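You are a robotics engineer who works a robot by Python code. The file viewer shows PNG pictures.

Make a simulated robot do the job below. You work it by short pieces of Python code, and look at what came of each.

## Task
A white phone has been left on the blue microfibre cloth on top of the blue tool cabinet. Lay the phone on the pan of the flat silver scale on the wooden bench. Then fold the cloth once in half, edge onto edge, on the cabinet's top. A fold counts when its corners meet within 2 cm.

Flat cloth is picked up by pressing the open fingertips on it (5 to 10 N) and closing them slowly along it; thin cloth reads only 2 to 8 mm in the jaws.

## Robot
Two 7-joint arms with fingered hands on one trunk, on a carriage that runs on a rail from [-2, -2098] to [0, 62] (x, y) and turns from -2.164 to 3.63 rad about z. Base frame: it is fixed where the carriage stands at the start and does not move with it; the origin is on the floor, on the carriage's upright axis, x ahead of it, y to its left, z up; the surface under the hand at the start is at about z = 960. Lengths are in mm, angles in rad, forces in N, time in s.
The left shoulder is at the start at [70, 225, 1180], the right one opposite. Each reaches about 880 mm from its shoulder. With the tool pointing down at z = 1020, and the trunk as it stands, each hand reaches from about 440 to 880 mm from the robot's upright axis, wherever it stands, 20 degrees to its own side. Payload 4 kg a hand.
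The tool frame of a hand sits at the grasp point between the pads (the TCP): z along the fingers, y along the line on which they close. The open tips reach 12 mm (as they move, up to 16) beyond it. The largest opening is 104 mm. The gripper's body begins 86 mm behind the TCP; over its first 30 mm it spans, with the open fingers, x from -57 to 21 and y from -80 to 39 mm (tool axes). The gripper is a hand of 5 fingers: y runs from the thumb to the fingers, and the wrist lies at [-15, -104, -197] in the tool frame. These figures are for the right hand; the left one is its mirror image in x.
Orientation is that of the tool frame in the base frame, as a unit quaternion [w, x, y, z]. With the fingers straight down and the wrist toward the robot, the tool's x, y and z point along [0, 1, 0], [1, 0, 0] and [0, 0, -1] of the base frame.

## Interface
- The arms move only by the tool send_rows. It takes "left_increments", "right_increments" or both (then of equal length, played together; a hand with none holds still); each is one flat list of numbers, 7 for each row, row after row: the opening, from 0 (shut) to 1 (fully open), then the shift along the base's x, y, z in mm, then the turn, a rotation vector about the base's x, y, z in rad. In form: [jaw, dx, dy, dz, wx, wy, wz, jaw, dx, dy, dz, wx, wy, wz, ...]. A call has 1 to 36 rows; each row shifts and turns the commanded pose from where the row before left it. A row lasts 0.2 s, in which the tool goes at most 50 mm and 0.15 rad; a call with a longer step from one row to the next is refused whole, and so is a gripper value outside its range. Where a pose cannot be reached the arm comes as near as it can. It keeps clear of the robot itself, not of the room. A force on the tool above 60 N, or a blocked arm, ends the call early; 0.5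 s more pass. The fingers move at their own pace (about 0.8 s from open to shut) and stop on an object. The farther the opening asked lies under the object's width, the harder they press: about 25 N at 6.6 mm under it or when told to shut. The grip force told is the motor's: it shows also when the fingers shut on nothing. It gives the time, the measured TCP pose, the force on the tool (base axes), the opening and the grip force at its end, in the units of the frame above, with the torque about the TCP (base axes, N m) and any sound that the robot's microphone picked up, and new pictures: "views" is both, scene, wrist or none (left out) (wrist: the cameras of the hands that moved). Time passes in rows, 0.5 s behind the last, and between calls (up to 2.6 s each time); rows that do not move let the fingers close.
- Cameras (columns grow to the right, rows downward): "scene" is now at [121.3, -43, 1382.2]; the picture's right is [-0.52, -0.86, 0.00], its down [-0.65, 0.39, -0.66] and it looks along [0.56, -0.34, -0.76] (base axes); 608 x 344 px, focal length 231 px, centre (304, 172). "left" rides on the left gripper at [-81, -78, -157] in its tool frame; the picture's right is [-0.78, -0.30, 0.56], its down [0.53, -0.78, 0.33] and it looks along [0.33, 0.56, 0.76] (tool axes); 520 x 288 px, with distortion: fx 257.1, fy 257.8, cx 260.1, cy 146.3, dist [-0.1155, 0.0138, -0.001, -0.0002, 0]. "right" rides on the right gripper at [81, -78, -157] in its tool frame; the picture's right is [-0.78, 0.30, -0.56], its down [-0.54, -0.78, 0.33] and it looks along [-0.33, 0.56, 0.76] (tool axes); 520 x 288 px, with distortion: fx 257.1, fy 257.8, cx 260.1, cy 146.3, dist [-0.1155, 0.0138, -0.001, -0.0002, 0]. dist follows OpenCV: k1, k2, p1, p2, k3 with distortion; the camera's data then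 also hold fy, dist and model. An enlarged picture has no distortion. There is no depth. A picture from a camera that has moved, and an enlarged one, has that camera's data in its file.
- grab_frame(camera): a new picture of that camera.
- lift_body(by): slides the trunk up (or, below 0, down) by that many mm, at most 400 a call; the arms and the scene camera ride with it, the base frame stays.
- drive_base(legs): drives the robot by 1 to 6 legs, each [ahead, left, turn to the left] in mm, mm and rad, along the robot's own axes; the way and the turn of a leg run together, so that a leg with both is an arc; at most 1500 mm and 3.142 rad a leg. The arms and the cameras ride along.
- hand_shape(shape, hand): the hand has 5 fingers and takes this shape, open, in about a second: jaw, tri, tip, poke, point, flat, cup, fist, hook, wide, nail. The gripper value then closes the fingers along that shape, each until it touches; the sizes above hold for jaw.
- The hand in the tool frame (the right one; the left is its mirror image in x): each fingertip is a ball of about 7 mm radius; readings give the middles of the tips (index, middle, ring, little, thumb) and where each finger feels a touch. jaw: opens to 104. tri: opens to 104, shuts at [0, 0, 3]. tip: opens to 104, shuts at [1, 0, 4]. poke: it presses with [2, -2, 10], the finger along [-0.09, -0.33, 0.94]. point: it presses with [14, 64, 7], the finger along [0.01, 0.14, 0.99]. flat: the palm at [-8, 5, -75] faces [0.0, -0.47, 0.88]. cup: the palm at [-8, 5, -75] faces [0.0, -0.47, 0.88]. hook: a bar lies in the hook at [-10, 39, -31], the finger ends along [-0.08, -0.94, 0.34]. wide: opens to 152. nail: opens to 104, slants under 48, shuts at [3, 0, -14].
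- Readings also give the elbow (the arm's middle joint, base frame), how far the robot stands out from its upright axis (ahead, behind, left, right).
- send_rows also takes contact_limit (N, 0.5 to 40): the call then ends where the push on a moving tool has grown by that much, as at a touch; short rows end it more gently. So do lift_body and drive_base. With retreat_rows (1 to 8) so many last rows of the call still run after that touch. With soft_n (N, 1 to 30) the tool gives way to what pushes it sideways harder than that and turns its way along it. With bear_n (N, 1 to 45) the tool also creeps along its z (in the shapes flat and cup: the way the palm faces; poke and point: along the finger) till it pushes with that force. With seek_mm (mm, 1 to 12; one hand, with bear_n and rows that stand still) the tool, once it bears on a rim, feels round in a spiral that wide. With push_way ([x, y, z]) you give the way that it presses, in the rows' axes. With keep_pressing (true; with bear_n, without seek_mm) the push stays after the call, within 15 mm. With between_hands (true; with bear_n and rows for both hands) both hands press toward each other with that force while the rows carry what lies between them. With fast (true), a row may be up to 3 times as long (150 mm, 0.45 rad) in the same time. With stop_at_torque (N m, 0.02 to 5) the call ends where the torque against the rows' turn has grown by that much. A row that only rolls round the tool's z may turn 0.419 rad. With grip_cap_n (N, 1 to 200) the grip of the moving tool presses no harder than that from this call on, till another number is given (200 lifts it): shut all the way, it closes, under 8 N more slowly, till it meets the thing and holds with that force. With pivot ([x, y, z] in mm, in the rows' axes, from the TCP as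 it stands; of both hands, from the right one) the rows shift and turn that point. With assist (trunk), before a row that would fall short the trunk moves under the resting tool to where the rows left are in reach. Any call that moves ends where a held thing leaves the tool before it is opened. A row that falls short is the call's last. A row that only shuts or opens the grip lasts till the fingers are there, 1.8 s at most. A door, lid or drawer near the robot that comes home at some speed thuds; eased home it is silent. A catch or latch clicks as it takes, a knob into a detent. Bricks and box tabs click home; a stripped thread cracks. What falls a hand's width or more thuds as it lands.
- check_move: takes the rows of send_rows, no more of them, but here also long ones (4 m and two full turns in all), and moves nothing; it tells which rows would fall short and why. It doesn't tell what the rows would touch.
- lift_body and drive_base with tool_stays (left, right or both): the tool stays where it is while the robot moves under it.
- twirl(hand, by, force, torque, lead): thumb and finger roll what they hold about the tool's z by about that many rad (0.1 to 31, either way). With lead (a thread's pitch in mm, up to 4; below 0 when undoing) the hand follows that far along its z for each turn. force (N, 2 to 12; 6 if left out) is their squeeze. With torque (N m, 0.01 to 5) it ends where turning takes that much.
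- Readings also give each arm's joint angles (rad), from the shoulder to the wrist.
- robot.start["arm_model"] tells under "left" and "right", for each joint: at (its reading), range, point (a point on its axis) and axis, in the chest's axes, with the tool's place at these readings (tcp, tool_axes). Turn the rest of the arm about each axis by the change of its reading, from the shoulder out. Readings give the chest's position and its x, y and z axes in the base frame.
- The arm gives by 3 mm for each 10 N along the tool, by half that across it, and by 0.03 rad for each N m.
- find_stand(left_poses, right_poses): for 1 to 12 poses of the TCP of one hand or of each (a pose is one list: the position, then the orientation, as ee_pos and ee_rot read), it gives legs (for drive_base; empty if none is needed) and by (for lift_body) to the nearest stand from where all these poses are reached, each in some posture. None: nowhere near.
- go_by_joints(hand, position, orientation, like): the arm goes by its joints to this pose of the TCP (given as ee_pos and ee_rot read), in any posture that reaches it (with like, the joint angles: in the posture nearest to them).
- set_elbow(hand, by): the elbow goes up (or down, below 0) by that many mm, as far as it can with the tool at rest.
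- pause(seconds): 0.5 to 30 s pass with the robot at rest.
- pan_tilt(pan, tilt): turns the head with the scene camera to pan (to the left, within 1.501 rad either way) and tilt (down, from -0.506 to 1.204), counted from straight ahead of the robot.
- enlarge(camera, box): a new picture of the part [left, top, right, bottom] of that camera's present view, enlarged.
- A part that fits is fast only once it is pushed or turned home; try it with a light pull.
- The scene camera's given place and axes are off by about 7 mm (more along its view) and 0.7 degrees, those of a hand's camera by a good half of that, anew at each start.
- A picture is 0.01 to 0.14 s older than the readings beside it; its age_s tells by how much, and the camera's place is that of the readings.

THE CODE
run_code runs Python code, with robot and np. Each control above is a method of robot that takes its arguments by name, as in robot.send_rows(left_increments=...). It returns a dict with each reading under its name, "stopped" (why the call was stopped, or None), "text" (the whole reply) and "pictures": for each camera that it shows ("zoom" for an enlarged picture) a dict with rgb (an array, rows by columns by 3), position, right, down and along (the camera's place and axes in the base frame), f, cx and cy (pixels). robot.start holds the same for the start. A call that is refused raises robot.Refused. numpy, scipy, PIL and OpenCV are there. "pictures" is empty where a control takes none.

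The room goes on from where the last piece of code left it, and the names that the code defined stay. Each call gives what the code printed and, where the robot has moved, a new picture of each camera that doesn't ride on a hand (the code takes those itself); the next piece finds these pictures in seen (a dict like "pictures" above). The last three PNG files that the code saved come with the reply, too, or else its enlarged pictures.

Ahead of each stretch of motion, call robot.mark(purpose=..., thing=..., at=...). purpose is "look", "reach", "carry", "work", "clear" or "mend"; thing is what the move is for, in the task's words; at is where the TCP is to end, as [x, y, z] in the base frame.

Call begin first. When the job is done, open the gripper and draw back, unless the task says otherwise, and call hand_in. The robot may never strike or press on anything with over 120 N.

Request:
begin()

```text
The code runs in /workdir/runs/start0.
time: 0.0
left_ee_pos: [444.1, -82.7, 1209.7]
left_ee_rot: [0.0, 0.707, 0.707, 0.0]
left_force: [0.6, 0.5, -1.0]
left_wrist_torque: [-0.03, -0.01, 0.01]
left_width: 103.5
left_grip_force: 0.0
left_shape: jaw
left_fingertips: [[-6.5, 57.9, 2.8], [11.6, 58.9, 3.7], [28.0, 59.7, -0.1], [43.3, 57.4, -18.8], [-0.5, -59.4, 2.0]]
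left_joint angles: [1.859, 0.051, -1.143, 1.735, 1.251, -2.011, 1.534]
left_elbow: [396.5, 224.5, 1283.7]
right_ee_pos: [429.5, -453.6, 1238.3]
right_ee_rot: [0.0, 0.707, 0.707, 0.0]
right_force: [-0.1, -0.1, 0.8]
right_wrist_torque: [-0.03, -0.02, 0.02]
right_width: 103.9
right_grip_force: 0.0
right_shape: jaw
right_fingertips: [[6.3, 57.4, 3.2], [-11.3, 59.6, 3.6], [-27.6, 59.2, 0.5], [-43.7, 57.2, -18.9], [-0.6, -59.0, 2.3]]
right_joint angles: [0.23, 1.787, 0.414, 1.824, 1.759, -1.511, 0.333]
right_elbow: [68.0, -553.8, 1266.3]
trunk travel left (down, up): [-675.0, 265.0]
robot x, y, heading: [1.9, 1.7, 0.003]
stands out: [520.0, 228.0, 291.0, 2318.0]
chest position: [-0.8, -0.4, 1181.1]
chest axes: [[1.0, 0.0, 0.0], [0.0, 1.0, 0.0], [0.0, 0.0, 1.0]]
head pan, tilt: [-0.543, 0.857]
at 0 s; pictures: scene
```

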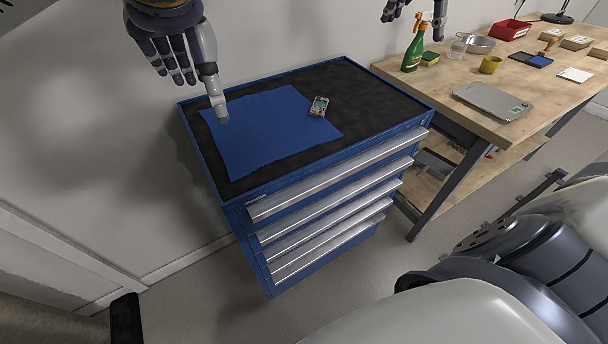

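```python
import numpy as np, cv2
from PIL import Image
print(robot.start.keys())
print(robot.start['text'])
print(robot.start['arm_model'])
p=robot.start['pictures']['scene']
print({k:v for k,v in p.items() if k!='rgb'})
z1=robot.enlarge(camera='scene',box=[170,50,400,200])
z2=robot.enlarge(camera='scene',box=[295,85,345,125])
z3=robot.enlarge(camera='scene',box=[420,40,580,140])
print(z1['text'])
for z in (z1,z2,z3):
    print({k:(v if k!='rgb' else v.shape) for k,v in z['pictures']['zoom'].items()})
```

```text
dict_keys(['stopped', 'text', 'time', 'left_ee_pos', 'left_ee_rot', 'left_force', 'left_wrist_torque', 'left_width', 'left_grip_force', 'left_shape', 'left_fingertips', 'left_joint angles', 'left_elbow', 'right_ee_pos', 'right_ee_rot', 'right_force', 'right_wrist_torque', 'right_width', 'right_grip_force', 'right_shape', 'right_fingertips', 'right_joint angles', 'right_elbow', 'trunk travel left (down, up)', 'robot x, y, heading', 'stands out', 'chest position', 'chest axes', 'head pan, tilt', 'pictures', 'arm_model'])
time: 0.0
left_ee_pos: [444.1, -82.7, 1209.7]
left_ee_rot: [0.0, 0.707, 0.707, 0.0]
left_force: [0.6, 0.5, -1.0]
left_wrist_torque: [-0.03, -0.01, 0.01]
left_width: 103.5
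left_grip_force: 0.0
left_shape: jaw
left_fingertips: [[-6.5, 57.9, 2.8], [11.6, 58.9, 3.7], [28.0, 59.7, -0.1], [43.3, 57.4, -18.8], [-0.5, -59.4, 2.0]]
left_joint angles: [1.859, 0.051, -1.143, 1.735, 1.251, -2.011, 1.534]
left_elbow: [396.5, 224.5, 1283.7]
right_ee_pos: [429.5, -453.6, 1238.3]
right_ee_rot: [0.0, 0.707, 0.707, 0.0]
right_force: [-0.1, -0.1, 0.8]
right_wrist_torque: [-0.03, -0.02, 0.02]
right_width: 103.9
right_grip_force: 0.0
right_shape: jaw
right_fingertips: [[6.3, 57.4, 3.2], [-11.3, 59.6, 3.6], [-27.6, 59.2, 0.5], [-43.7, 57.2, -18.9], [-0.6, -59.0, 2.3]]
right_joint angles: [0.23, 1.787, 0.414, 1.824, 1.759, -1.511, 0.333]
right_elbow: [68.0, -553.8, 1266.3]
trunk travel left (down, up): [-675.0, 265.0]
robot x, y, heading: [1.9, 1.7, 0.003]
stands out: [520.0, 228.0, 291.0, 2318.0]
chest position: [-0.8, -0.4, 1181.1]
chest axes: [[1.0, 0.0, 0.0], [0.0, 1.0, 0.0], [0.0, 0.0, 1.0]]
head pan, tilt: [-0.543, 0.857]
{'left': {'at': [1.8593, 0.05061, -1.14232, 1.73451, 1.2521, -2.0101, 1.53414], 'range': [[-1.15192, 2.96706], [-0.40143, 2.56563], [-2.56563, 2.56563], [0.03491, 2.51327], [-2.86234, 2.86234], [-2.00713, 2.00713], [-3.00197, 3.00197]], 'point': [[70.0, 155.0, 0.0], [70.0, 225.0, 0.0], [167.6, 230.2, 29.0], [394.0, 224.0, 104.9], [389.2, 129.4, 148.6], [339.3, -67.4, 226.9], [372.4, -67.4, 182.9]], 'axis': [[0.0, -1.0, 0.0], [-0.2846, 0.0, 0.9587], [-0.9574, -0.0506, -0.2842], [0.279, -0.4149, -0.866], [0.2291, 0.9046, -0.3596], [-0.7982, -0.0368, -0.6013], [-0.6017, -0.0002, 0.7987]], 'slides': [False, False, False, False, False, False, False], 'tcp': [443.7, -82.3, 29.6], 'tool_axes': [[-0.0003, 1.0, 0.0001], [1.0, 0.0003, -0.0002], [-0.0002, 0.0001, -1.0]]}, 'right': {'at': [0.23056, 1.78687, 0.41312, 1.82352, 1.75947, -1.51146, 0.33406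], 'range': [[-1.15192, 2.96706], [-0.40143, 2.56563], [-2.56563, 2.56563], [0.03491, 2.51327], [-2.86234, 2.86234], [-2.00713, 2.00713], [-3.00197, 3.00197]], 'point': [[70.0, -155.0, 0.0], [70.0, -225.0, 0.0], [65.0, -324.6, 21.3], [69.3, -555.4, 82.8], [153.2, -540.3, 143.0], [324.8, -469.1, 256.2], [357.9, -469.1, 212.3]], 'axis': [[0.0, -1.0, 0.0], [-0.9735, 0.0, -0.2286], [-0.049, -0.9768, 0.2086], [-0.5953, 0.1963, 0.7791], [0.7888, 0.3275, 0.5202], [0.262, -0.9447, 0.1974], [0.6019, 0.0, -0.7986]], 'slides': [False, False, False, False, False, False, False], 'tcp': [429.3, -454.1, 59.0], 'tool_axes': [[-0.0002, 1.0, -0.0001], [1.0, 0.0002, 0.0], [0.0, -0.0001, -1.0]]}}
{'position': array([ 121.3,  -43. , 1382.2]), 'right': array([-0.5163, -0.8564,  0.    ]), 'down': array([-0.6469,  0.39  , -0.6553]), 'along': array([ 0.5611, -0.3384, -0.7554]), 'f': 231.0, 'cx': 304.0, 'cy': 172.0, 'age_s': 0.051}
2.29 times; it has an f, cx and cy of its own
{'position': array([ 121.3,  -43. , 1382.2]), 'right': array([-0.5163, -0.8564,  0.    ]), 'down': array([-0.6469,  0.39  , -0.6553]), 'along': array([ 0.5611, -0.3384, -0.7554]), 'f': 529.7, 'cx': 347.6, 'cy': 279.8, 'age_s': 0.051, 'rgb': (344, 608, 3)}
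{'position': array([ 121.3,  -43. , 1382.2]), 'right': array([-0.5163, -0.8564,  0.    ]), 'down': array([-0.6469,  0.39  , -0.6553]), 'along': array([ 0.5611, -0.3384, -0.7554]), 'f': 1986.4, 'cx': 166.4, 'cy': 748.2, 'age_s': 0.051, 'rgb': (344, 608, 3)}
{'position': array([ 121.3,  -43. , 1382.2]), 'right': array([-0.5163, -0.8564,  0.    ]), 'down': array([-0.6469,  0.39  , -0.6553]), 'along': array([ 0.5611, -0.3384, -0.7554]), 'f': 794.6, 'cx': -370.2, 'cy': 454.1, 'age_s': 0.051, 'rgb': (344, 608, 3)}
at 0 s; pictures: 002_zoom.png, 003_zoom.png, 004_zoom.png
```

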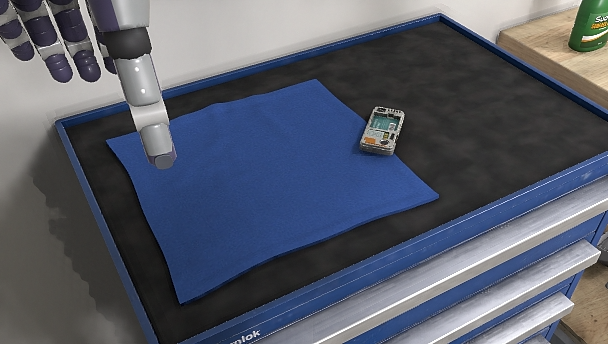

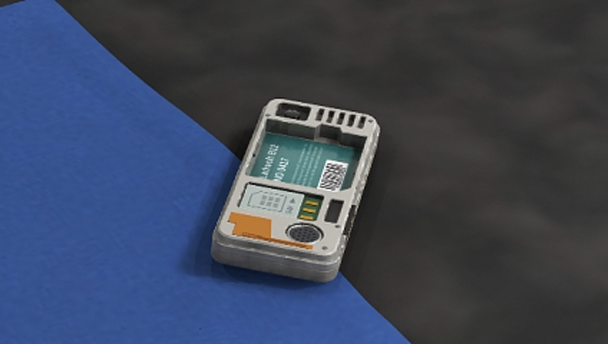

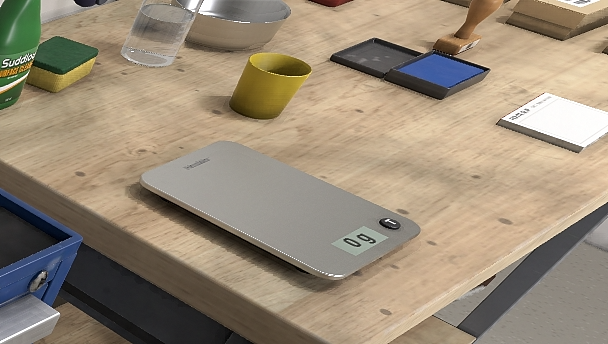

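```python
def ray(p,u,v):
    if 'dist' in p and p['dist'] is not None:
        K=np.array([[p['f'],0,p['cx']],[0,p.get('fy',p['f']),p['cy']],[0,0,1.]])
        xy=cv2.undistortPoints(np.array([[[u,v]]],float),K,np.array(p['dist'],float))[0,0]
    else:
        xy=[(u-p['cx'])/p['f'],(v-p['cy'])/p.get('fy',p['f'])]
    d=np.array(p['along'])+xy[0]*np.array(p['right'])+xy[1]*np.array(p['down'])
    return np.array(p['position'],float),d/np.linalg.norm(d)
def hit(p,u,v,z):
    o,d=ray(p,u,v); return o+d*(z-o[2])/d[2]
def proj(p,X):
    X=np.array(X,float)-p['position']
    c=np.array([X@p['right'],X@p['down'],X@p['along']])
    x,y=c[0]/c[2],c[1]/c[2]
    if 'dist' in p and p['dist'] is not None:
        k1,k2,p1,p2,k3=p['dist']; r2=x*x+y*y
        f=1+k1*r2+k2*r2*r2+k3*r2**3
        x,y=x*f+2*p1*x*y+p2*(r2+2*x*x), y*f+p1*(r2+2*y*y)+2*p2*x*y
    return np.array([p['cx']+p['f']*x,p['cy']+p.get('fy',p['f'])*y])
def tri(obs):
    A=np.zeros((3,3));b=np.zeros(3);R=[]
    for p,u,v in obs:
        o,d=ray(p,u,v);M=np.eye(3)-np.outer(d,d);A+=M;b+=M@o;R.append((o,M))
    X=np.linalg.solve(A,b)
    return X,[float(np.linalg.norm(M@(X-o))) for o,M in R]
def save(p,name,s=2):
    im=Image.fromarray(np.asarray(p['rgb']).astype(np.uint8)); im.resize((im.width*s,im.height*s),Image.LANCZOS).save(name)
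np.set_printoptions(precision=1,suppress=True)
Z1=z1['pictures']['zoom'];Z2=z2['pictures']['zoom'];Z3=z3['pictures']['zoom']
for n,(u,v) in dict(FL=(105,140),FR=(316,79),NR=(439,196),NL=(180,303)).items(): print(n,hit(Z1,u,v,962))
for n,(u,v) in dict(FL=(56,121),FR=(441,13),NL=(156,343)).items(): print('cab',n,hit(Z1,u,v,970))
for n,(u,v) in dict(a=(268,97),b=(382,117),c=(337,266),d=(210,238)).items(): print('phone',n,hit(Z2,u,v,975))
L0=robot.grab_frame(camera='left')['pictures']['left'];R0=robot.grab_frame(camera='right')['pictures']['right']
print({k:v for k,v in L0.items() if k!='rgb'})
print({k:v for k,v in R0.items() if k!='rgb'})
save(L0,'L0.png');save(R0,'R0.png');save(robot.start['pictures']['scene'],'S0.png')
```

```text
FL [819.9 -78.4 962. ]
FR [ 815.1 -403.7  962. ]
NR [ 491.6 -396.2  962. ]
NL [494.4 -70.  962. ]
cab FL [887.7 -31.1 970. ]
cab FR [ 892.6 -707.7  970. ]
cab NL [452.9 -34.1 970. ]
phone a [ 683.8 -427.2  975. ]
phone b [ 650.1 -456.2  975. ]
phone c [ 581.4 -388.9  975. ]
phone d [ 617.9 -360.2  975. ]
{'position': array([ 365.2, -165.2, 1365.8]), 'right': array([-0.3, -0.8, -0.6]), 'down': array([-0.8,  0.5, -0.3]), 'along': array([ 0.6,  0.3, -0.8]), 'f': 257.1, 'cx': 260.1, 'cy': 146.3, 'fy': 257.8, 'dist': array([-0.1,  0. , -0. , -0. ,  0. ]), 'model': 'radial', 'age_s': 0.053}
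{'position': array([ 351.3, -373.5, 1396.9]), 'right': array([ 0.3, -0.8,  0.6]), 'down': array([-0.8, -0.5, -0.3]), 'along': array([ 0.6, -0.3, -0.8]), 'f': 257.1, 'cx': 260.1, 'cy': 146.3, 'fy': 257.8, 'dist': array([-0.1,  0. , -0. , -0. ,  0. ]), 'model': 'radial', 'age_s': 0.021}
at 0 s; pictures: L0.png, R0.png, S0.png
```

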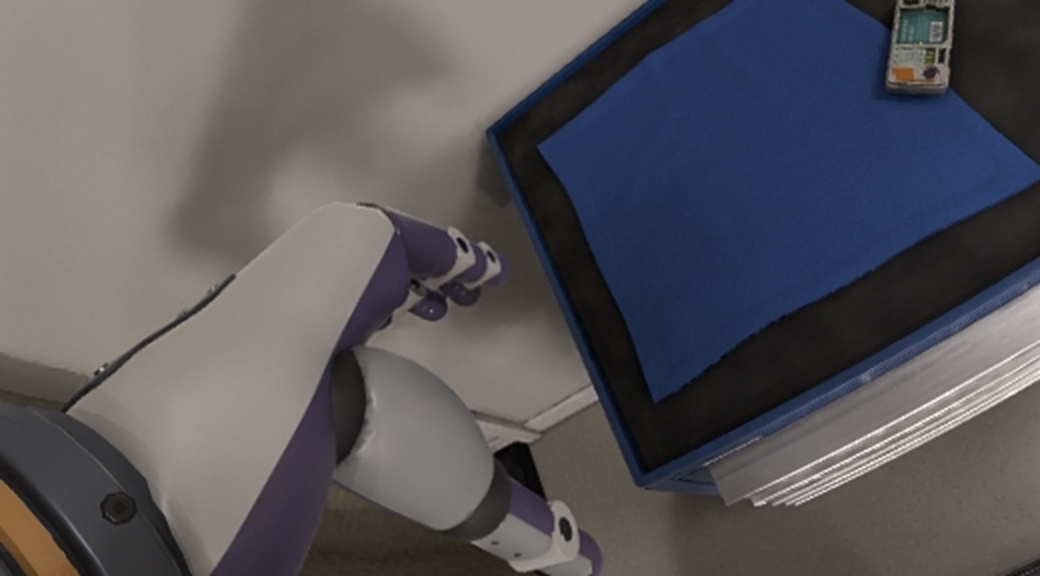

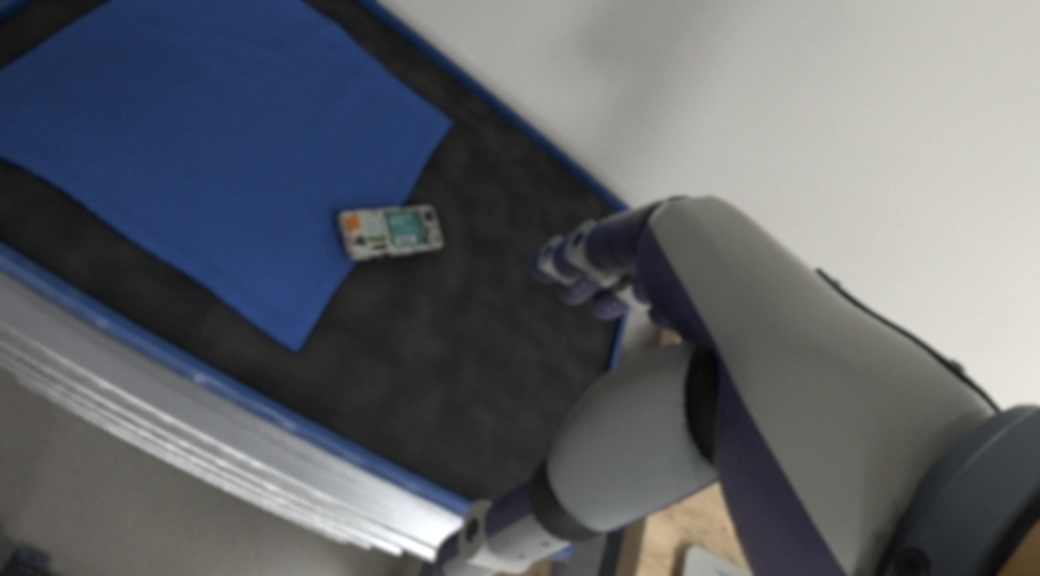

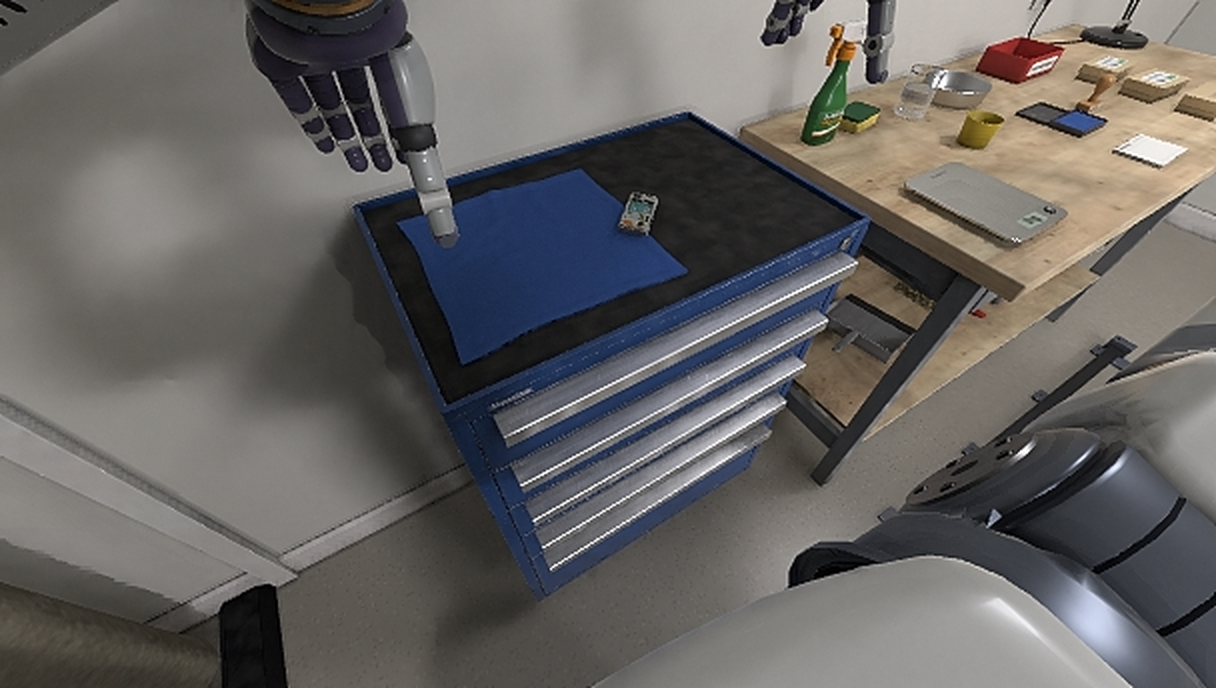

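```python
np.set_printoptions(precision=3,suppress=True)
def zoom(cam,box):
    return robot.enlarge(camera=cam,box=box)['pictures']['zoom']
ZL=zoom('left',[425,0,500,55]); ZR=zoom('right',[155,90,235,145]); ZR2=zoom('right',[100,30,300,200])
for z in (ZL,ZR,ZR2): print({k:(v if k!='rgb' else v.shape) for k,v in z.items()})
S0=robot.start['pictures']['scene']
print('FL',tri([(Z1,105,140),(L0,538/2,147/2)]))
print('NL',tri([(Z1,180,303),(L0,656/2,402/2)]))
print('FR',tri([(Z1,316,79),(R0,453/2,124/2)]))
print('NR',tri([(Z1,439,196),(R0,297/2,351/2)]))
```

```text
{'position': array([ 365.2, -165.2, 1365.8]), 'right': array([-0.297, -0.776, -0.556]), 'down': array([-0.776,  0.535, -0.333]), 'along': array([ 0.556,  0.333, -0.761]), 'f': 998.1, 'cx': -632.3, 'cy': 666.4, 'age_s': 0.053, 'rgb': (289, 520, 3)}
{'position': array([ 351.3, -373.5, 1396.9]), 'right': array([ 0.295, -0.776,  0.557]), 'down': array([-0.777, -0.534, -0.334]), 'along': array([ 0.556, -0.334, -0.761]), 'f': 1319.8, 'cx': 600.9, 'cy': 295.4, 'age_s': 0.021, 'rgb': (289, 520, 3)}
{'position': array([ 351.3, -373.5, 1396.9]), 'right': array([ 0.295, -0.776,  0.557]), 'down': array([-0.777, -0.534, -0.334]), 'along': array([ 0.556, -0.334, -0.761]), 'f': 409.5, 'cx': 364.5, 'cy': 198.5, 'age_s': 0.021, 'rgb': (289, 520, 3)}
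FL (array([805.627, -77.271, 971.064]), [0.6018595890579244, 0.6018595890579668])
NL (array([489.84 , -68.714, 968.012]), [1.095934296948508, 1.0959342969485122])
FR (array([ 820.001, -406.209,  959.031]), [0.01694953460174852, 0.016949534601745104])
NR (array([ 489.842, -394.584,  963.979]), [0.025860758348842643, 0.025860758348680266])
at 0 s; pictures: 007_zoom.png, 008_zoom.png, 009_zoom.png
```

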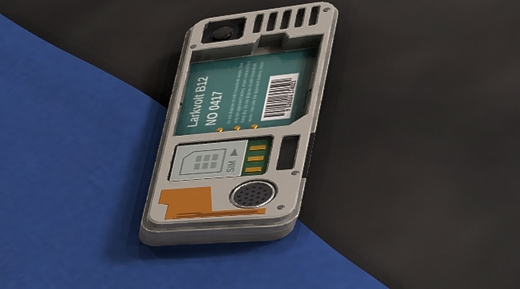

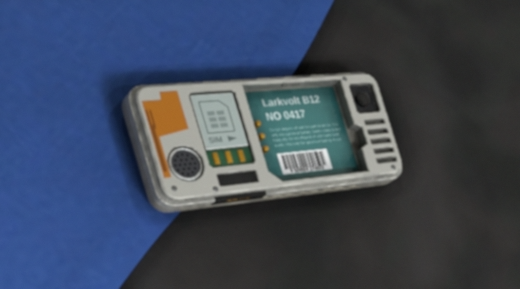

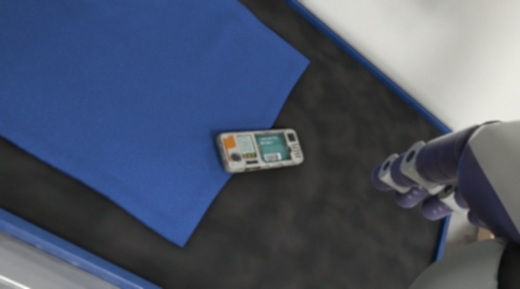

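```python
F={'spk':[(Z2,304,233),(ZL,254,193),(ZR,185,162)],
'scrA':[(Z2,268,116),(ZL,193,47),(ZR,345,78)],
'scrB':[(Z2,374,124),(ZL,328,9),(ZR,393,166)],
'scrC':[(Z2,325,247),(ZL,281,207),(ZR,174,187)]}
for k,o in F.items():
    print(k,tri(o)); print('   SL',tri(o[:2])[0],'SR',tri([o[0],o[2]])[0],'LR',tri(o[1:])[0])
for z in (975,980):
  print(z)
  for nm,p,pts in (('R',ZR,[(133,86),(372,71),(406,176),(163,209)]),('L',ZL,[(193,3),(338,0),(298,223),(143,221)]),('S',Z2,[(270,96),(383,117),(337,260),(212,232)])):
    print(nm,np.array([hit(p,u,v,z)[:2] for u,v in pts]).round(1).tolist())
ZRs=zoom('right',[290,220,410,288])
Zs2=zoom('scene',[440,70,545,130])
Zs3=zoom('scene',[350,0,608,170])
```

```text
spk (array([ 604.965, -388.911,  971.839]), [2.8723567021631506, 4.466313020799179, 1.8696810209356924])
   SL [ 594.95  -380.727  982.556] SR [ 604.522 -390.312  974.532] LR [ 610.927 -390.571  961.011]
scrA (array([ 679.96 , -422.448,  967.546]), [3.2920196718371435, 5.241943215333687, 2.250868536587647])
   SL [ 663.902 -410.443  981.933] SR [ 679.041 -423.761  970.934] LR [ 688.707 -425.213  955.212]
scrB (array([ 659.905, -456.932,  964.041]), [3.6168313519555544, 5.14892799819389, 2.2025114293556887])
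   SL [ 647.582 -446.516  975.319] SR [ 658.321 -457.829  967.993] LR [ 668.12  -460.189  952.07 ]
scrC (array([ 594.102, -390.269,  971.75 ]), [3.1443635400813363, 4.787829218734778, 1.8965122302742354])
   SL [ 584.12  -381.722  982.877] SR [ 593.478 -391.762  974.754] LR [ 600.398 -392.157  959.766]
975
R [[619.4, -361.4], [687.2, -430.7], [654.1, -462.3], [584.0, -392.5]]
L [[688.0, -424.7], [649.4, -446.9], [580.6, -381.9], [616.4, -355.3]]
S [[684.0, -428.2], [649.9, -456.6], [584.3, -390.9], [620.5, -362.7]]
980
R [[616.2, -361.5], [683.2, -430.0], [650.5, -461.3], [581.3, -392.2]]
L [[683.9, -421.3], [645.8, -443.3], [577.8, -379.1], [613.1, -352.9]]
S [[677.1, -423.5], [643.5, -451.5], [578.6, -386.6], [614.4, -358.8]]
at 0 s; pictures: 010_zoom.png, 011_zoom.png, 012_zoom.png
```

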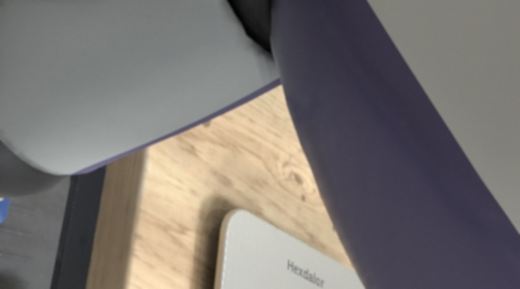

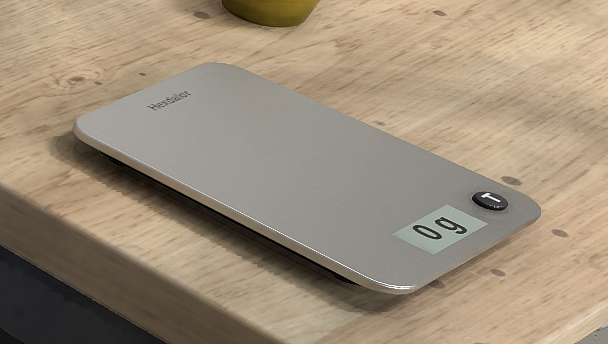

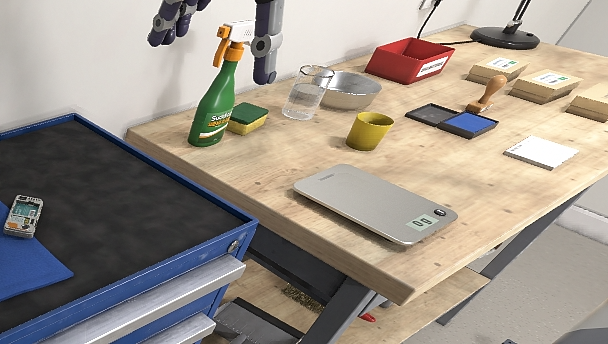

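```python
print('logo',tri([(Zs2,170,99),(ZRs,305,273)]))
print('H',tri([(Zs2,150,107),(ZRs,290,266)]))
print('knot',tri([(Zs2,77,81),(ZRs,299,180)]))
for z in (880,900,920):
    print(z,[hit(Zs2,u,v,z).round(0).tolist() for u,v in [(68,124),(213,58),(550,207),(405,294)]], 'disp',hit(Zs2,440,229,z).round(0),'btn',hit(Zs2,490,200,z).round(0))
    print('  bench', [hit(Zs3,u,v,z-20).round(0).tolist() for u,v in [(127,128),(414,290),(608,172),(465,25)]])
    print('  bottle',hit(Zs3,206,140,z-20).round(0),'cup',hit(Zs3,364,142,z-20).round(0))
print('cab',[hit(Zs3,u,v,970).round(0).tolist() for u,v in [(76,113),(258,221)]])
```

```text
logo (array([  502.362, -1014.035,   925.022]), [0.12059173124165477, 0.12059173124156808])
H (array([ 502.894, -996.861,  924.298]), [1.6774618806228954, 1.677461880622783])
knot (array([  572.123, -1033.036,   900.641]), [1.249038006221989, 1.2490380062218076])
880 [[556.0, -1015.0, 880.0], [560.0, -1194.0, 880.0], [323.0, -1198.0, 880.0], [320.0, -1019.0, 880.0]] disp [  347. -1109.   880.] btn [  348. -1173.   880.]
  bench [[959.0, -940.0, 860.0], [258.0, -941.0, 860.0], [250.0, -1698.0, 860.0], [961.0, -2586.0, 860.0]]
  bottle [  812. -1059.   860.] cup [  609. -1375.   860.]
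900 [[539.0, -976.0, 900.0], [543.0, -1148.0, 900.0], [315.0, -1152.0, 900.0], [312.0, -980.0, 900.0]] disp [  338. -1067.   900.] btn [  339. -1128.   900.]
  bench [[927.0, -906.0, 880.0], [253.0, -906.0, 880.0], [245.0, -1635.0, 880.0], [929.0, -2488.0, 880.0]]
  bottle [  786. -1020.   880.] cup [  591. -1324.   880.]
920 [[522.0, -937.0, 920.0], [525.0, -1102.0, 920.0], [307.0, -1106.0, 920.0], [305.0, -941.0, 920.0]] disp [  329. -1024.   920.] btn [  330. -1083.   920.]
  bench [[895.0, -871.0, 900.0], [247.0, -872.0, 900.0], [240.0, -1572.0, 900.0], [897.0, -2391.0, 900.0]]
  bottle [ 759. -981.  900.] cup [  572. -1273.   900.]
cab [[890.0, -708.0, 970.0], [438.0, -707.0, 970.0]]
at 0 s; pictures: none, as the robot has not moved
```

```python
from scipy.spatial.transform import Rotation as Rot
R_DOWN=np.array([[0,1,0],[1,0,0],[0,0,-1.]])
def Rz(a): return Rot.from_rotvec([0,0,np.radians(a)]).as_matrix()
def Ry(a): return Rot.from_rotvec([0,np.radians(a),0]).as_matrix()
def Rx(a): return Rot.from_rotvec([np.radians(a),0,0]).as_matrix()
def q_of(R):
    x,y,z,w=Rot.from_matrix(R).as_quat(); return [w,x,y,z]
def R_of(q): return Rot.from_quat([q[1],q[2],q[3],q[0]]).as_matrix()
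def pose(p,R): return [float(v) for v in list(p)+q_of(R)]
for yawp in (0,-45,-90):
    r=robot.find_stand(right_poses=[pose([635,-411,975],Rz(45)@R_DOWN),pose([430,-1020,936],Rz(yawp)@R_DOWN),pose([430,-1020,1020],Rz(yawp)@R_DOWN),pose([515,-375,972],R_DOWN),pose([810,-380,975],R_DOWN),pose([650,-375,1120],R_DOWN)],
       left_poses=[pose([515,-95,972],R_DOWN),pose([810,-100,975],R_DOWN),pose([650,-95,1120],R_DOWN)])
    print(yawp,r['text'])
a=zoom('scene',[220,150,280,190]); b=zoom('scene',[300,115,360,155]); c=zoom('left',[310,160,400,215])
```

```text
0 legs: None
by: None
-45 legs: None
by: None
-90 legs: None
by: None
at 0 s; pictures: scene, 016_zoom.png, 017_zoom.png, 018_zoom.png
```

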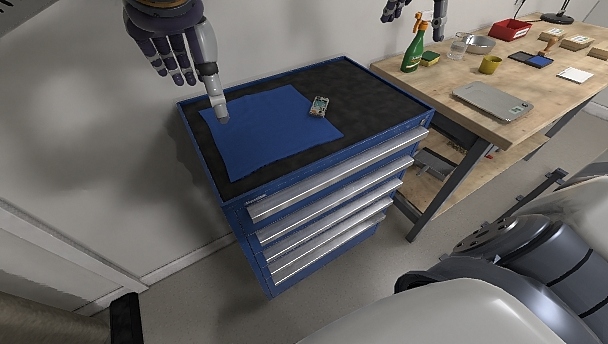

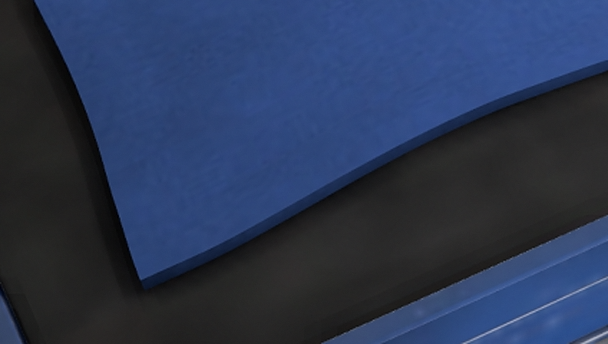

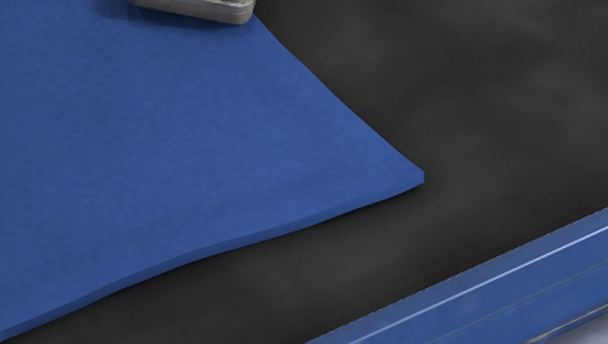

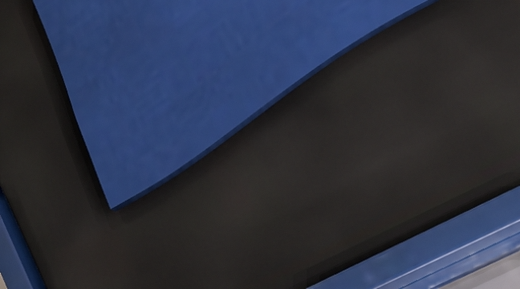

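```python
from scipy.optimize import least_squares
AM=robot.start['arm_model']
def fk(side,q,full=False):
    m=AM[side]; R=np.eye(3); t=np.zeros(3); pts=[]
    for i in range(7):
        a=np.array(m['axis'][i]);a=a/np.linalg.norm(a);p=np.array(m['point'][i])
        pts.append(R@p+t)
        Ri=Rot.from_rotvec(a*(q[i]-m['at'][i])).as_matrix()
        t=R@(p-Ri@p)+t; R=R@Ri
    T=R@np.array(m['tcp'])+t; RT=R@np.array(m['tool_axes']).T
    return (T,RT,pts) if full else (T,RT)
def ik(side,p,R,chest,yaw=0,q0=None,w=0.5):
    m=AM[side]; lo,hi=np.array(m['range']).T
    q0=np.array(m['at'] if q0 is None else q0); q0=np.clip(q0,lo+.02,hi-.02)
    B=Rz(yaw); pc=B.T@(np.array(p)-chest); Rc=B.T@R
    def f(q):
        T,RT=fk(side,q); return np.r_[T-pc,200*Rot.from_matrix(RT@Rc.T).as_rotvec(),w*(q-q0)]
    s=least_squares(f,q0,bounds=(lo+.01,hi-.01))
    return s.x,np.linalg.norm(s.fun[:6]),np.minimum(s.x-lo,hi-s.x).min()
def fs(**k):
    r=robot.find_stand(**k); return r['legs'],r['by']
print('phone',fs(right_poses=[pose([635,-411,975],Rz(45)@R_DOWN)]))
for yawp in (0,-45,-90): print('scale',yawp,fs(right_poses=[pose([430,-1020,936],Rz(yawp)@R_DOWN),pose([430,-1020,1020],Rz(yawp)@R_DOWN)]))
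for yawp in (0,-45,-90): print('both',yawp,fs(right_poses=[pose([635,-411,975],Rz(45)@R_DOWN),pose([430,-1020,936],Rz(yawp)@R_DOWN),pose([430,-1020,1020],Rz(yawp)@R_DOWN)]))
print('fold',fs(right_poses=[pose([515,-375,972],R_DOWN),pose([810,-380,975],R_DOWN),pose([650,-375,1120],R_DOWN)],left_poses=[pose([515,-95,972],R_DOWN),pose([810,-100,975],R_DOWN),pose([650,-95,1120],R_DOWN)]))
for by in (-235,-300):
  for cz in (1181,1100):
    ch=np.array([0,by,cz]); print(by,cz)
    for s,p,R in [('right',[635,-411,975],Rz(45)@R_DOWN),('right',[430,-1020,936],R_DOWN),('right',[430,-1020,936],Rz(-45)@R_DOWN),('right',[430,-1020,936],Rz(-90)@R_DOWN),('right',[515,-375,972],R_DOWN),('right',[810,-380,975],R_DOWN),('left',[515,-95,972],R_DOWN),('left',[810,-100,975],R_DOWN)]:
        q,e,mg=ik(s,p,R,ch); print('  ',s,p,q.round(2),round(e,1),round(mg,2))
```

```text
phone ([[-0.2, -150.0, 0.0]], 0.0)
scale 0 ([[-0.4, -376.1, 0.0]], 0.0)
scale -45 ([[-0.3, -301.1, 0.0]], 0.0)
scale -90 ([[-0.3, -301.1, 0.0]], 0.0)
both 0 ([[-0.4, -376.1, 0.0]], 0.0)
both -45 ([[-0.3, -301.1, 0.0]], 0.0)
both -90 ([[-0.3, -301.1, 0.0]], 0.0)
fold (None, None)
-235 1181
   right [635, -411, 975] [-1.14  2.45  0.88  1.53  2.08 -0.56 -0.22] 0.0 0.01
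   right [430, -1020, 936] [ 0.39  1.31  0.06  0.73  1.54 -1.25 -0.88] 0.0 0.69
   right [430, -1020, 936] [-0.23  1.33  0.44  1.18  1.07 -1.06  0.35] 0.0 0.93
   right [430, -1020, 936] [ 0.38  1.3  -0.15  1.16  0.64 -1.46  1.22] 0.0 0.55
   right [515, -375, 972] [-0.99  2.49  0.85  2.16  1.04 -1.    1.69] 0.0 0.07
   right [810, -380, 975] [-1.14  2.56  0.84  1.42  1.3  -0.47  1.14] 108.3 0.01
   left [515, -95, 972] [ 1.41  0.82 -1.42  2.16  0.87 -1.49  1.32] 0.0 0.36
   left [810, -100, 975] [ 1.49  0.18 -1.34  0.63  1.05 -1.05  0.5 ] 0.0 0.58
-235 1100
   right [635, -411, 975] [-1.02  2.44  0.94  1.51  2.15 -0.72 -0.23] 0.0 0.12
   right [430, -1020, 936] [ 0.67  1.36 -0.04  0.74  1.43 -1.41 -0.81] 0.0 0.6
   right [430, -1020, 936] [-0.11  1.39  0.51  1.19  1.06 -1.24  0.3 ] 0.0 0.76
   right [430, -1020, 936] [ 0.61  1.33 -0.18  1.17  0.6  -1.61  1.1 ] 0.0 0.39
   right [515, -375, 972] [-0.73  2.52  0.81  2.13  1.34 -0.94  1.53] 0.0 0.04
   right [810, -380, 975] [-1.14  2.56  1.01  1.35  1.42 -0.62  0.94] 89.8 0.01
   left [515, -95, 972] [ 1.51  0.79 -1.27  2.13  1.04 -1.63  1.25] 0.0 0.37
   left [810, -100, 975] [ 1.61  0.15 -1.3   0.58  1.09 -1.16  0.44] 0.0 0.54
-300 1181
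   right [635, -411, 975] [-1.14  2.56  0.89  1.58  1.94 -0.5   0.02] 8.2 0.01
   right [430, -1020, 936] [-0.18  1.24  0.56  1.17  1.47 -1.22 -0.6 ] 0.0 0.79
   right [430, -1020, 936] [-0.3   1.2   0.6   1.48  0.88 -1.23  0.5 ] 0.0 0.78
   right [430, -1020, 936] [ 0.15  1.38 -0.07  1.44  0.73 -1.55  1.44] 0.0 0.46
   right [515, -375, 972] [-1.14  2.56  1.06  2.12  1.04 -1.11  1.71] 14.0 0.01
   right [810, -380, 975] [-1.14  2.56  0.89  1.51  1.18 -0.47  1.28] 138.9 0.01
   left [515, -95, 972] [ 1.39  1.02 -1.4   2.18  0.91 -1.38  1.19] 0.0 0.33
   left [810, -100, 975] [ 1.47  0.3  -1.31  0.68  1.08 -1.04  0.41] 0.0 0.64
-300 1100
   right [635, -411, 975] [-1.07  2.56  1.01  1.51  2.03 -0.71 -0.04] 0.0 0.01
   right [430, -1020, 936] [-0.07  1.32  0.61  1.18  1.44 -1.38 -0.54] 0.0 0.62
   right [430, -1020, 936] [-0.19  1.27  0.67  1.49  0.91 -1.41  0.45] 0.0 0.6
   right [430, -1020, 936] [ 0.37  1.41 -0.1   1.44  0.73 -1.71  1.32] 0.0 0.3
   right [515, -375, 972] [-1.12  2.56  1.29  2.07  1.24 -1.31  1.55] 0.0 0.01
   right [810, -380, 975] [-1.14  2.56  1.05  1.45  1.31 -0.6   1.1 ] 120.1 0.01
   left [515, -95, 972] [ 1.49  0.99 -1.24  2.16  1.09 -1.54  1.11] 0.0 0.36
   left [810, -100, 975] [ 1.59  0.28 -1.27  0.63  1.11 -1.16  0.36] 0.0 0.6
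at 0 s; pictures: scene
```

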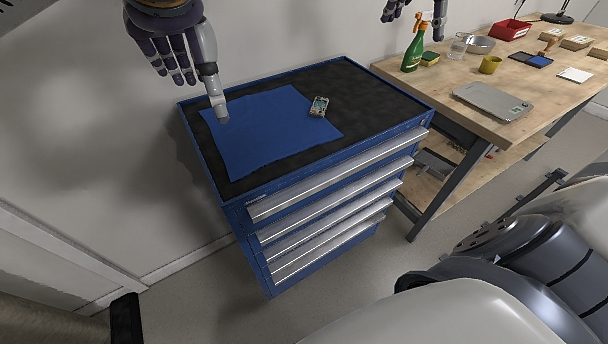

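```python
for s,y in (('right',-375),('left',-95)):
    for p in ([515,y,972],[650,y,1120],[650,y,1080],[780,y,975],[810,y,975]):
        print(s,p,fs(**{s+'_poses':[pose(p,R_DOWN)]}))
for xs in ((515,),(810,),(515,780),(515,810),(530,800)):
    print(xs,fs(right_poses=[pose([x,-375,975],R_DOWN) for x in xs],left_poses=[pose([x,-95,975],R_DOWN) for x in xs]))
    print('  r',fs(right_poses=[pose([x,-375,975],R_DOWN) for x in xs]),'l',fs(left_poses=[pose([x,-95,975],R_DOWN) for x in xs]))
```

```text
right [515, -375, 972] ([], 0.0)
right [650, -375, 1120] ([], 0.0)
right [650, -375, 1080] ([], 0.0)
right [780, -375, 975] ([[-0.1, -76.1, 0.0], [0.0, 0.0, 0.524]], 0.0)
right [810, -375, 975] ([[-0.2, -151.1, 0.0], [0.0, 0.0, 0.524]], 0.0)
left [515, -95, 972] ([], 0.0)
left [650, -95, 1120] ([[0.0, 0.0, -0.262]], 0.0)
left [650, -95, 1080] ([[0.0, 0.0, -0.262]], 0.0)
left [780, -95, 975] ([[-0.1, -76.1, 0.0], [0.0, 0.0, -0.524]], 0.0)
left [810, -95, 975] ([[0.0, 0.0, -1.047]], 0.0)
(515,) ([], 0.0)
  r ([], 0.0) l ([], 0.0)
(810,) (None, None)
  r ([[-0.2, -151.1, 0.0], [0.0, 0.0, 0.524]], 0.0) l ([[0.0, 0.0, -1.047]], 0.0)
(515, 780) ([[-0.2, -151.1, 0.0]], 0.0)
  r ([[-0.1, -76.1, 0.0], [0.0, 0.0, 0.524]], 0.0) l ([[-0.1, -76.1, 0.0], [0.0, 0.0, -0.524]], 0.0)
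(515, 810) (None, None)
  r ([[-0.2, -150.0, 0.0], [0.0, 0.0, 0.524]], 0.0) l ([[-0.2, -151.1, 0.0], [0.0, 0.0, -0.524]], 0.0)
(530, 800) (None, None)
  r ([[-0.2, -150.0, 0.0], [0.0, 0.0, 0.524]], 0.0) l ([[-0.2, -151.1, 0.0], [0.0, 0.0, -0.524]], 0.0)
at 0 s; pictures: scene
```

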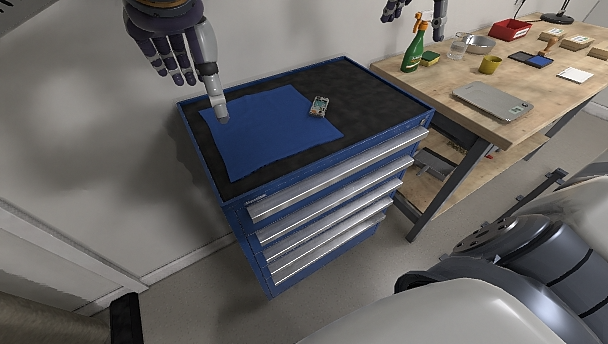

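```python
def show(r,sides=('left','right')):
    print('t',r['time'],'stopped',r['stopped'])
    for s in sides:
        print(s,'pos',np.round(r[s+'_ee_pos'],1),'rot',np.round(r[s+'_ee_rot'],3),'F',r[s+'_force'],'w',r[s+'_width'],'g',r[s+'_grip_force'],'q',np.round(r[s+'_joint angles'],2),'elb',r[s+'_elbow'])
robot.mark(purpose='reach',thing='white phone',at=[635,-411,975])
r=robot.drive_base(legs=[[0,-242,0]],tool_stays='both')
print(r['text'])
S1=r['pictures']['scene']; print({k:v for k,v in S1.items() if k!='rgb'})
```

```text
time: 5.5
left_ee_pos: [445.9, -85.9, 1209.3]
left_ee_rot: [0.0, 0.707, 0.707, 0.0]
left_force: [0.2, 0.4, 0.5]
left_wrist_torque: [-0.01, 0.0, -0.01]
left_width: 103.5
left_grip_force: 0.1
left_shape: jaw
left_fingertips: [[-6.5, 57.9, 2.8], [11.6, 58.9, 3.7], [28.0, 59.7, -0.1], [43.3, 57.4, -18.8], [-0.5, -59.4, 2.0]]
left_joint angles: [1.745, 0.752, -0.946, 2.126, 1.417, -1.986, 1.234]
left_elbow: [324.8, 198.9, 1237.0]
right_ee_pos: [429.8, -457.5, 1238.0]
right_ee_rot: [0.0, 0.707, 0.707, 0.0]
right_force: [0.4, -0.1, -0.5]
right_wrist_torque: [-0.01, 0.01, 0.02]
right_width: 103.9
right_grip_force: 0.1
right_shape: jaw
right_fingertips: [[6.3, 57.4, 3.2], [-11.3, 59.6, 3.6], [-27.6, 59.2, 0.5], [-43.7, 57.2, -18.9], [-0.6, -59.0, 2.3]]
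right_joint angles: [-0.063, 2.356, 0.674, 2.108, 1.995, -1.133, 0.958]
right_elbow: [100.4, -703.3, 1427.4]
trunk travel left (down, up): [-675.0, 265.0]
robot x, y, heading: [-3.6, -248.1, 0.001]
stands out: [520.0, 228.0, 527.0, 2073.0]
chest position: [-0.0, -246.5, 1179.3]
chest axes: [[1.0, -0.0008, 0.0], [0.0008, 1.0, 0.0002], [0.0, -0.0002, 1.0]]
head pan, tilt: [-0.543, 0.857]
{'position': array([ 121.2, -288.1, 1382.3]), 'right': array([-0.517, -0.856, -0.   ]), 'down': array([-0.647,  0.391, -0.655]), 'along': array([ 0.561, -0.339, -0.755]), 'f': 231.0, 'cx': 304.0, 'cy': 172.0, 'age_s': 0.047}
at 6 s; pictures: scene
```

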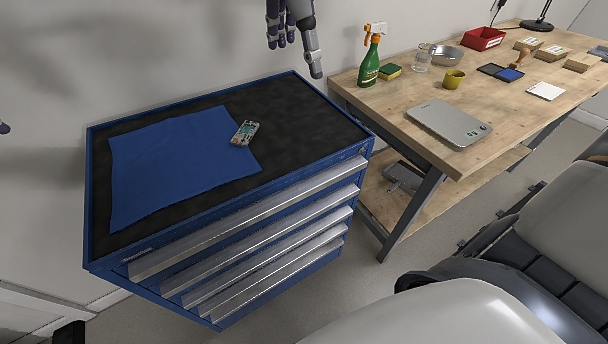

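```python
Y1=zoom('scene',[95,90,275,245]); Y2=zoom('scene',[215,110,275,155]); Y3=zoom('scene',[398,92,503,157])
```

```text
at 6 s; pictures: 057_zoom.png, 058_zoom.png, 059_zoom.png
```

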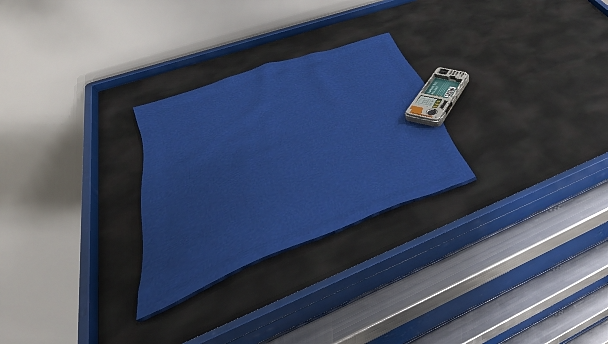

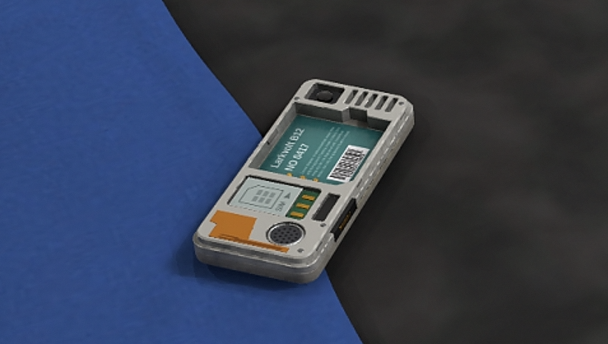

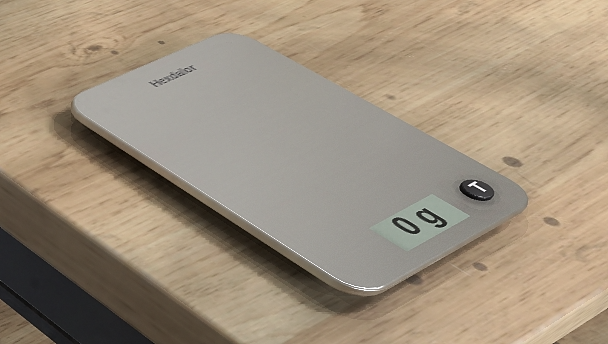

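```python
np.set_printoptions(precision=1,suppress=True)
F['spk'].append((Y2,286,233));F['scrA'].append((Y2,296,98));F['scrB'].append((Y2,406,114));F['scrC'].append((Y2,301,250))
for k,o in F.items(): print(k,'SS',tri([o[0],o[3]]),'all',tri(o)[0],'SSR',tri([o[0],o[2],o[3]])[0])
for n,a,b in (('FL',(105,140),(133,107)),('FR',(316,79),(388,33)),('NR',(439,195),(475,176)),('NL',(180,302),(136,317))): print(n,tri([(Z1,*a),(Y1,*b)]))
print('logo',tri([(Zs2,170,99),(Y3,173,77)]),'btn',tri([(Zs2,490,198),(Y3,478,188)]),'knot',tri([(Zs2,77,81),(Y3,92,49)]),'knot2',tri([(Zs2,510,181),(Y3,511,161)]),'knot3',tri([(Zs2,560,233),(Y3,551,221)]))
print('disp',tri([(Zs2,392,234),(Y3,370,228)]),tri([(Zs2,447,205),(Y3,430,194)]))
for z in (973,976):
    print(z,np.array([hit(Y2,u,v,z)[:2] for u,v in [(305,77),(417,100),(313,270),(192,236)]]).round(1).tolist())
print([hit(Y3,u,v,922).round(0).tolist() for u,v in [(65,97),(226,28),(537,196),(368,298)]])
print('cloth thick',hit(b_:=Y1,475,176,965))
```

```text
spk SS (array([ 601. , -388.4,  976.5]), [0.39537679273909004, 0.3953767927395191]) all [ 605.  -389.   972.1] SSR [ 604.4 -389.9  974.1]
scrA SS (array([ 672.5, -420. ,  974.9]), [0.21533613655658548, 0.2153361365565798]) all [ 679.4 -422.   968.6] SSR [ 678.5 -422.8  971. ]
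scrB SS (array([ 649.6, -453.3,  971.2]), [1.8377711102847807, 1.8377711102848]) all [ 660.4 -457.3  962.6] SSR [ 658.7 -457.6  965.4]
scrC SS (array([ 589.5, -389.5,  977.2]), [0.4843950892743992, 0.48439508927430974]) all [ 594.1 -390.3  972. ] SSR [ 593.3 -391.3  974.3]
FL (array([815.6, -78.2, 964.2]), [0.307806484043109, 0.307806484042777])
FR (array([ 807.3, -399.7,  966.2]), [0.43914638267905326, 0.43914638267897116])
NR (array([ 487.5, -391.9,  968.6]), [0.14011050539988384, 0.14011050540004596])
NL (array([491.9, -70.2, 966.1]), [0.022743982217946296, 0.02274398221776553])
logo (array([  499.8, -1009.4,   926.5]), [1.0746787546593237, 1.0746787546592411]) btn (array([  327.4, -1069.2,   926.7]), [0.6928371877908464, 0.6928371877909472]) knot (array([  566.3, -1017.2,   907.7]), [0.17940589057355794, 0.17940589057391715]) knot2 (array([  341.2, -1147.4,   906.3]), [0.0034393423707813936, 0.003439342370882668]) knot3 (array([  293.8, -1107.6,   908.5]), [0.1059598996423935, 0.10595989964254629])
disp (array([ 338.7, -985.2,  924.3]), [0.4227269723327978, 0.422726972332719]) (array([  337.3, -1037.1,   927.9]), [0.14477719224980362, 0.1447771922497333])
973 [[685.2, -428.3], [650.1, -459.0], [581.8, -390.1], [619.9, -360.7]]
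976 [[681.1, -427.3], [646.2, -457.8], [578.5, -389.4], [616.3, -360.2]]
[[523.0, -937.0, 922.0], [523.0, -1095.0, 922.0], [306.0, -1100.0, 922.0], [303.0, -934.0, 922.0]]
cloth thick [ 490.8 -392.8  965. ]
at 6 s; pictures: none, as the robot has not moved
```

```python
from scipy.interpolate import PchipInterpolator, CubicSpline
from scipy.spatial.transform import Slerp
last=r
def cur(side,rr=None):
    rr=rr or last
    return np.array(rr[side+'_ee_pos'],float),R_of(rr[side+'_ee_rot'])
def ease(n):
    t=np.linspace(0,1,n+1); return 0.5*t+0.5*(3*t*t-2*t**3)
def path_rows(P,Rs,J):
    rows=[]
    for i in range(1,len(P)):
        rows+= [float(np.clip(J[i],0,1))]+[float(v) for v in P[i]-P[i-1]]+[float(v) for v in Rot.from_matrix(Rs[i]@Rs[i-1].T).as_rotvec()]
    return rows
def smooth(wps,n,easing=True):
    # wps: list of (pos,R,jaw); a spline through them, n rows
    P=np.array([w[0] for w in wps],float); d=np.r_[0,np.cumsum(np.maximum(np.linalg.norm(np.diff(P,axis=0),axis=1),1e-3))]; d/=d[-1]
    s=ease(n) if easing else np.linspace(0,1,n+1); s=np.clip(s,0,1)
    PP=PchipInterpolator(d,P)(s); RR=Slerp(d,Rot.from_matrix([w[1] for w in wps]))(s).as_matrix(); JJ=np.interp(s,d,[w[2] for w in wps])
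    return PP,RR,JJ
def rows_of(wps,n,easing=True):
    rows=path_rows(*smooth(wps,n,easing)); a=np.array(rows).reshape(-1,7)
    print('rows',len(a),'max step',np.linalg.norm(a[:,1:4],axis=1).max().round(1),'max turn',np.linalg.norm(a[:,4:],axis=1).max().round(3))
    return rows
p0,R0_=cur('right')
Rg=Rz(44)@R_DOWN
rowsA=rows_of([(p0,R0_,1.0),([600,-415,1100],Rz(38)@R_DOWN,0.7),([629,-406,1025],Rg,0.64)],10)
rest=rows_of([([629,-406,1025],Rg,.64),([629,-406,980],Rg,.64)],1)+rows_of([([629,-406,980],Rg,.64),([620,-430,1060],Rg,.64),([500,-800,1060],Rz(-20)@R_DOWN,.6),([430,-1015,990],Rz(-45)@R_DOWN,.6),([430,-1015,940],Rz(-45)@R_DOWN,.6)],22)
print(robot.check_move(right_increments=rowsA+rest)['text'])
```

```text
rows 10 max step 37.3 max turn 0.112
rows 1 max step 45.0 max turn 0.0
rows 22 max step 51.2 max turn 0.124
every row is in reach
right fingertips at the last pose, as now bent (base frame): [[475.0, -1051.0, 938.0], [463.0, -1064.0, 937.0], [451.0, -1076.0, 941.0], [439.0, -1085.0, 960.0], [388.0, -973.0, 939.0]]
at 6 s; pictures: scene
```

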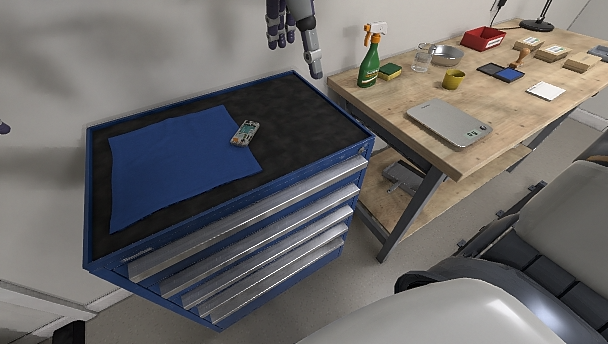

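```python
np.set_printoptions(precision=2,suppress=True)
robot.mark(purpose='reach',thing='white phone',at=[629,-406,980])
last=robot.send_rows(right_increments=rowsA,views='both')
print(last['text'])
W1=last['pictures']['right']; save(W1,'W1.png')
c=proj(W1,[632,-409,975]); print(c)
WZ=zoom('right',[int(c[0]-70),int(c[1]-45),int(c[0]+70),int(c[1]+45)]); save(WZ,'WZ.png')
SZ=zoom('scene',[205,85,295,155]); save(SZ,'SZ.png')
```

```text
time: 7.9
left_ee_pos: [446.1, -86.2, 1209.3]
left_ee_rot: [0.0, 0.707, 0.707, 0.0]
left_force: [0.1, -0.1, -0.3]
left_wrist_torque: [0.02, -0.02, -0.01]
left_width: 103.5
left_grip_force: 0.1
left_shape: jaw
left_fingertips: [[-6.5, 57.9, 2.8], [11.6, 58.9, 3.7], [28.0, 59.7, -0.1], [43.3, 57.4, -18.8], [-0.5, -59.4, 2.0]]
left_joint angles: [1.745, 0.752, -0.946, 2.126, 1.417, -1.986, 1.234]
left_elbow: [324.4, 201.6, 1238.7]
right_ee_pos: [629.2, -407.3, 1025.5]
right_ee_rot: [-0.002, 0.39, 0.921, -0.003]
right_force: [0.6, -0.4, 0.3]
right_wrist_torque: [0.04, -0.01, 0.0]
right_width: 66.5
right_grip_force: 0.1
right_shape: jaw
right_fingertips: [[6.3, 40.0, 4.3], [-11.0, 40.2, 4.2], [-26.7, 40.8, -0.1], [-43.5, 42.6, -12.7], [0.0, -41.0, 2.8]]
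right_joint angles: [-1.054, 2.464, 0.915, 1.559, 2.068, -0.649, -0.131]
right_elbow: [314.5, -671.4, 1304.5]
right joints allow a turn about the tool's z of: [1.047, -0.524]
trunk travel left (down, up): [-675.0, 265.0]
robot x, y, heading: [-3.6, -248.2, 0.001]
stands out: [702.0, 228.0, 527.0, 2073.0]
chest position: [0.2, -246.6, 1179.4]
chest axes: [[1.0, -0.0008, -0.0003], [0.0008, 1.0, 0.0003], [0.0003, -0.0003, 1.0]]
head pan, tilt: [-0.543, 0.857]
[231.58 206.95]
at 8 s; pictures: scene, W1.png, WZ.png, SZ.png
```

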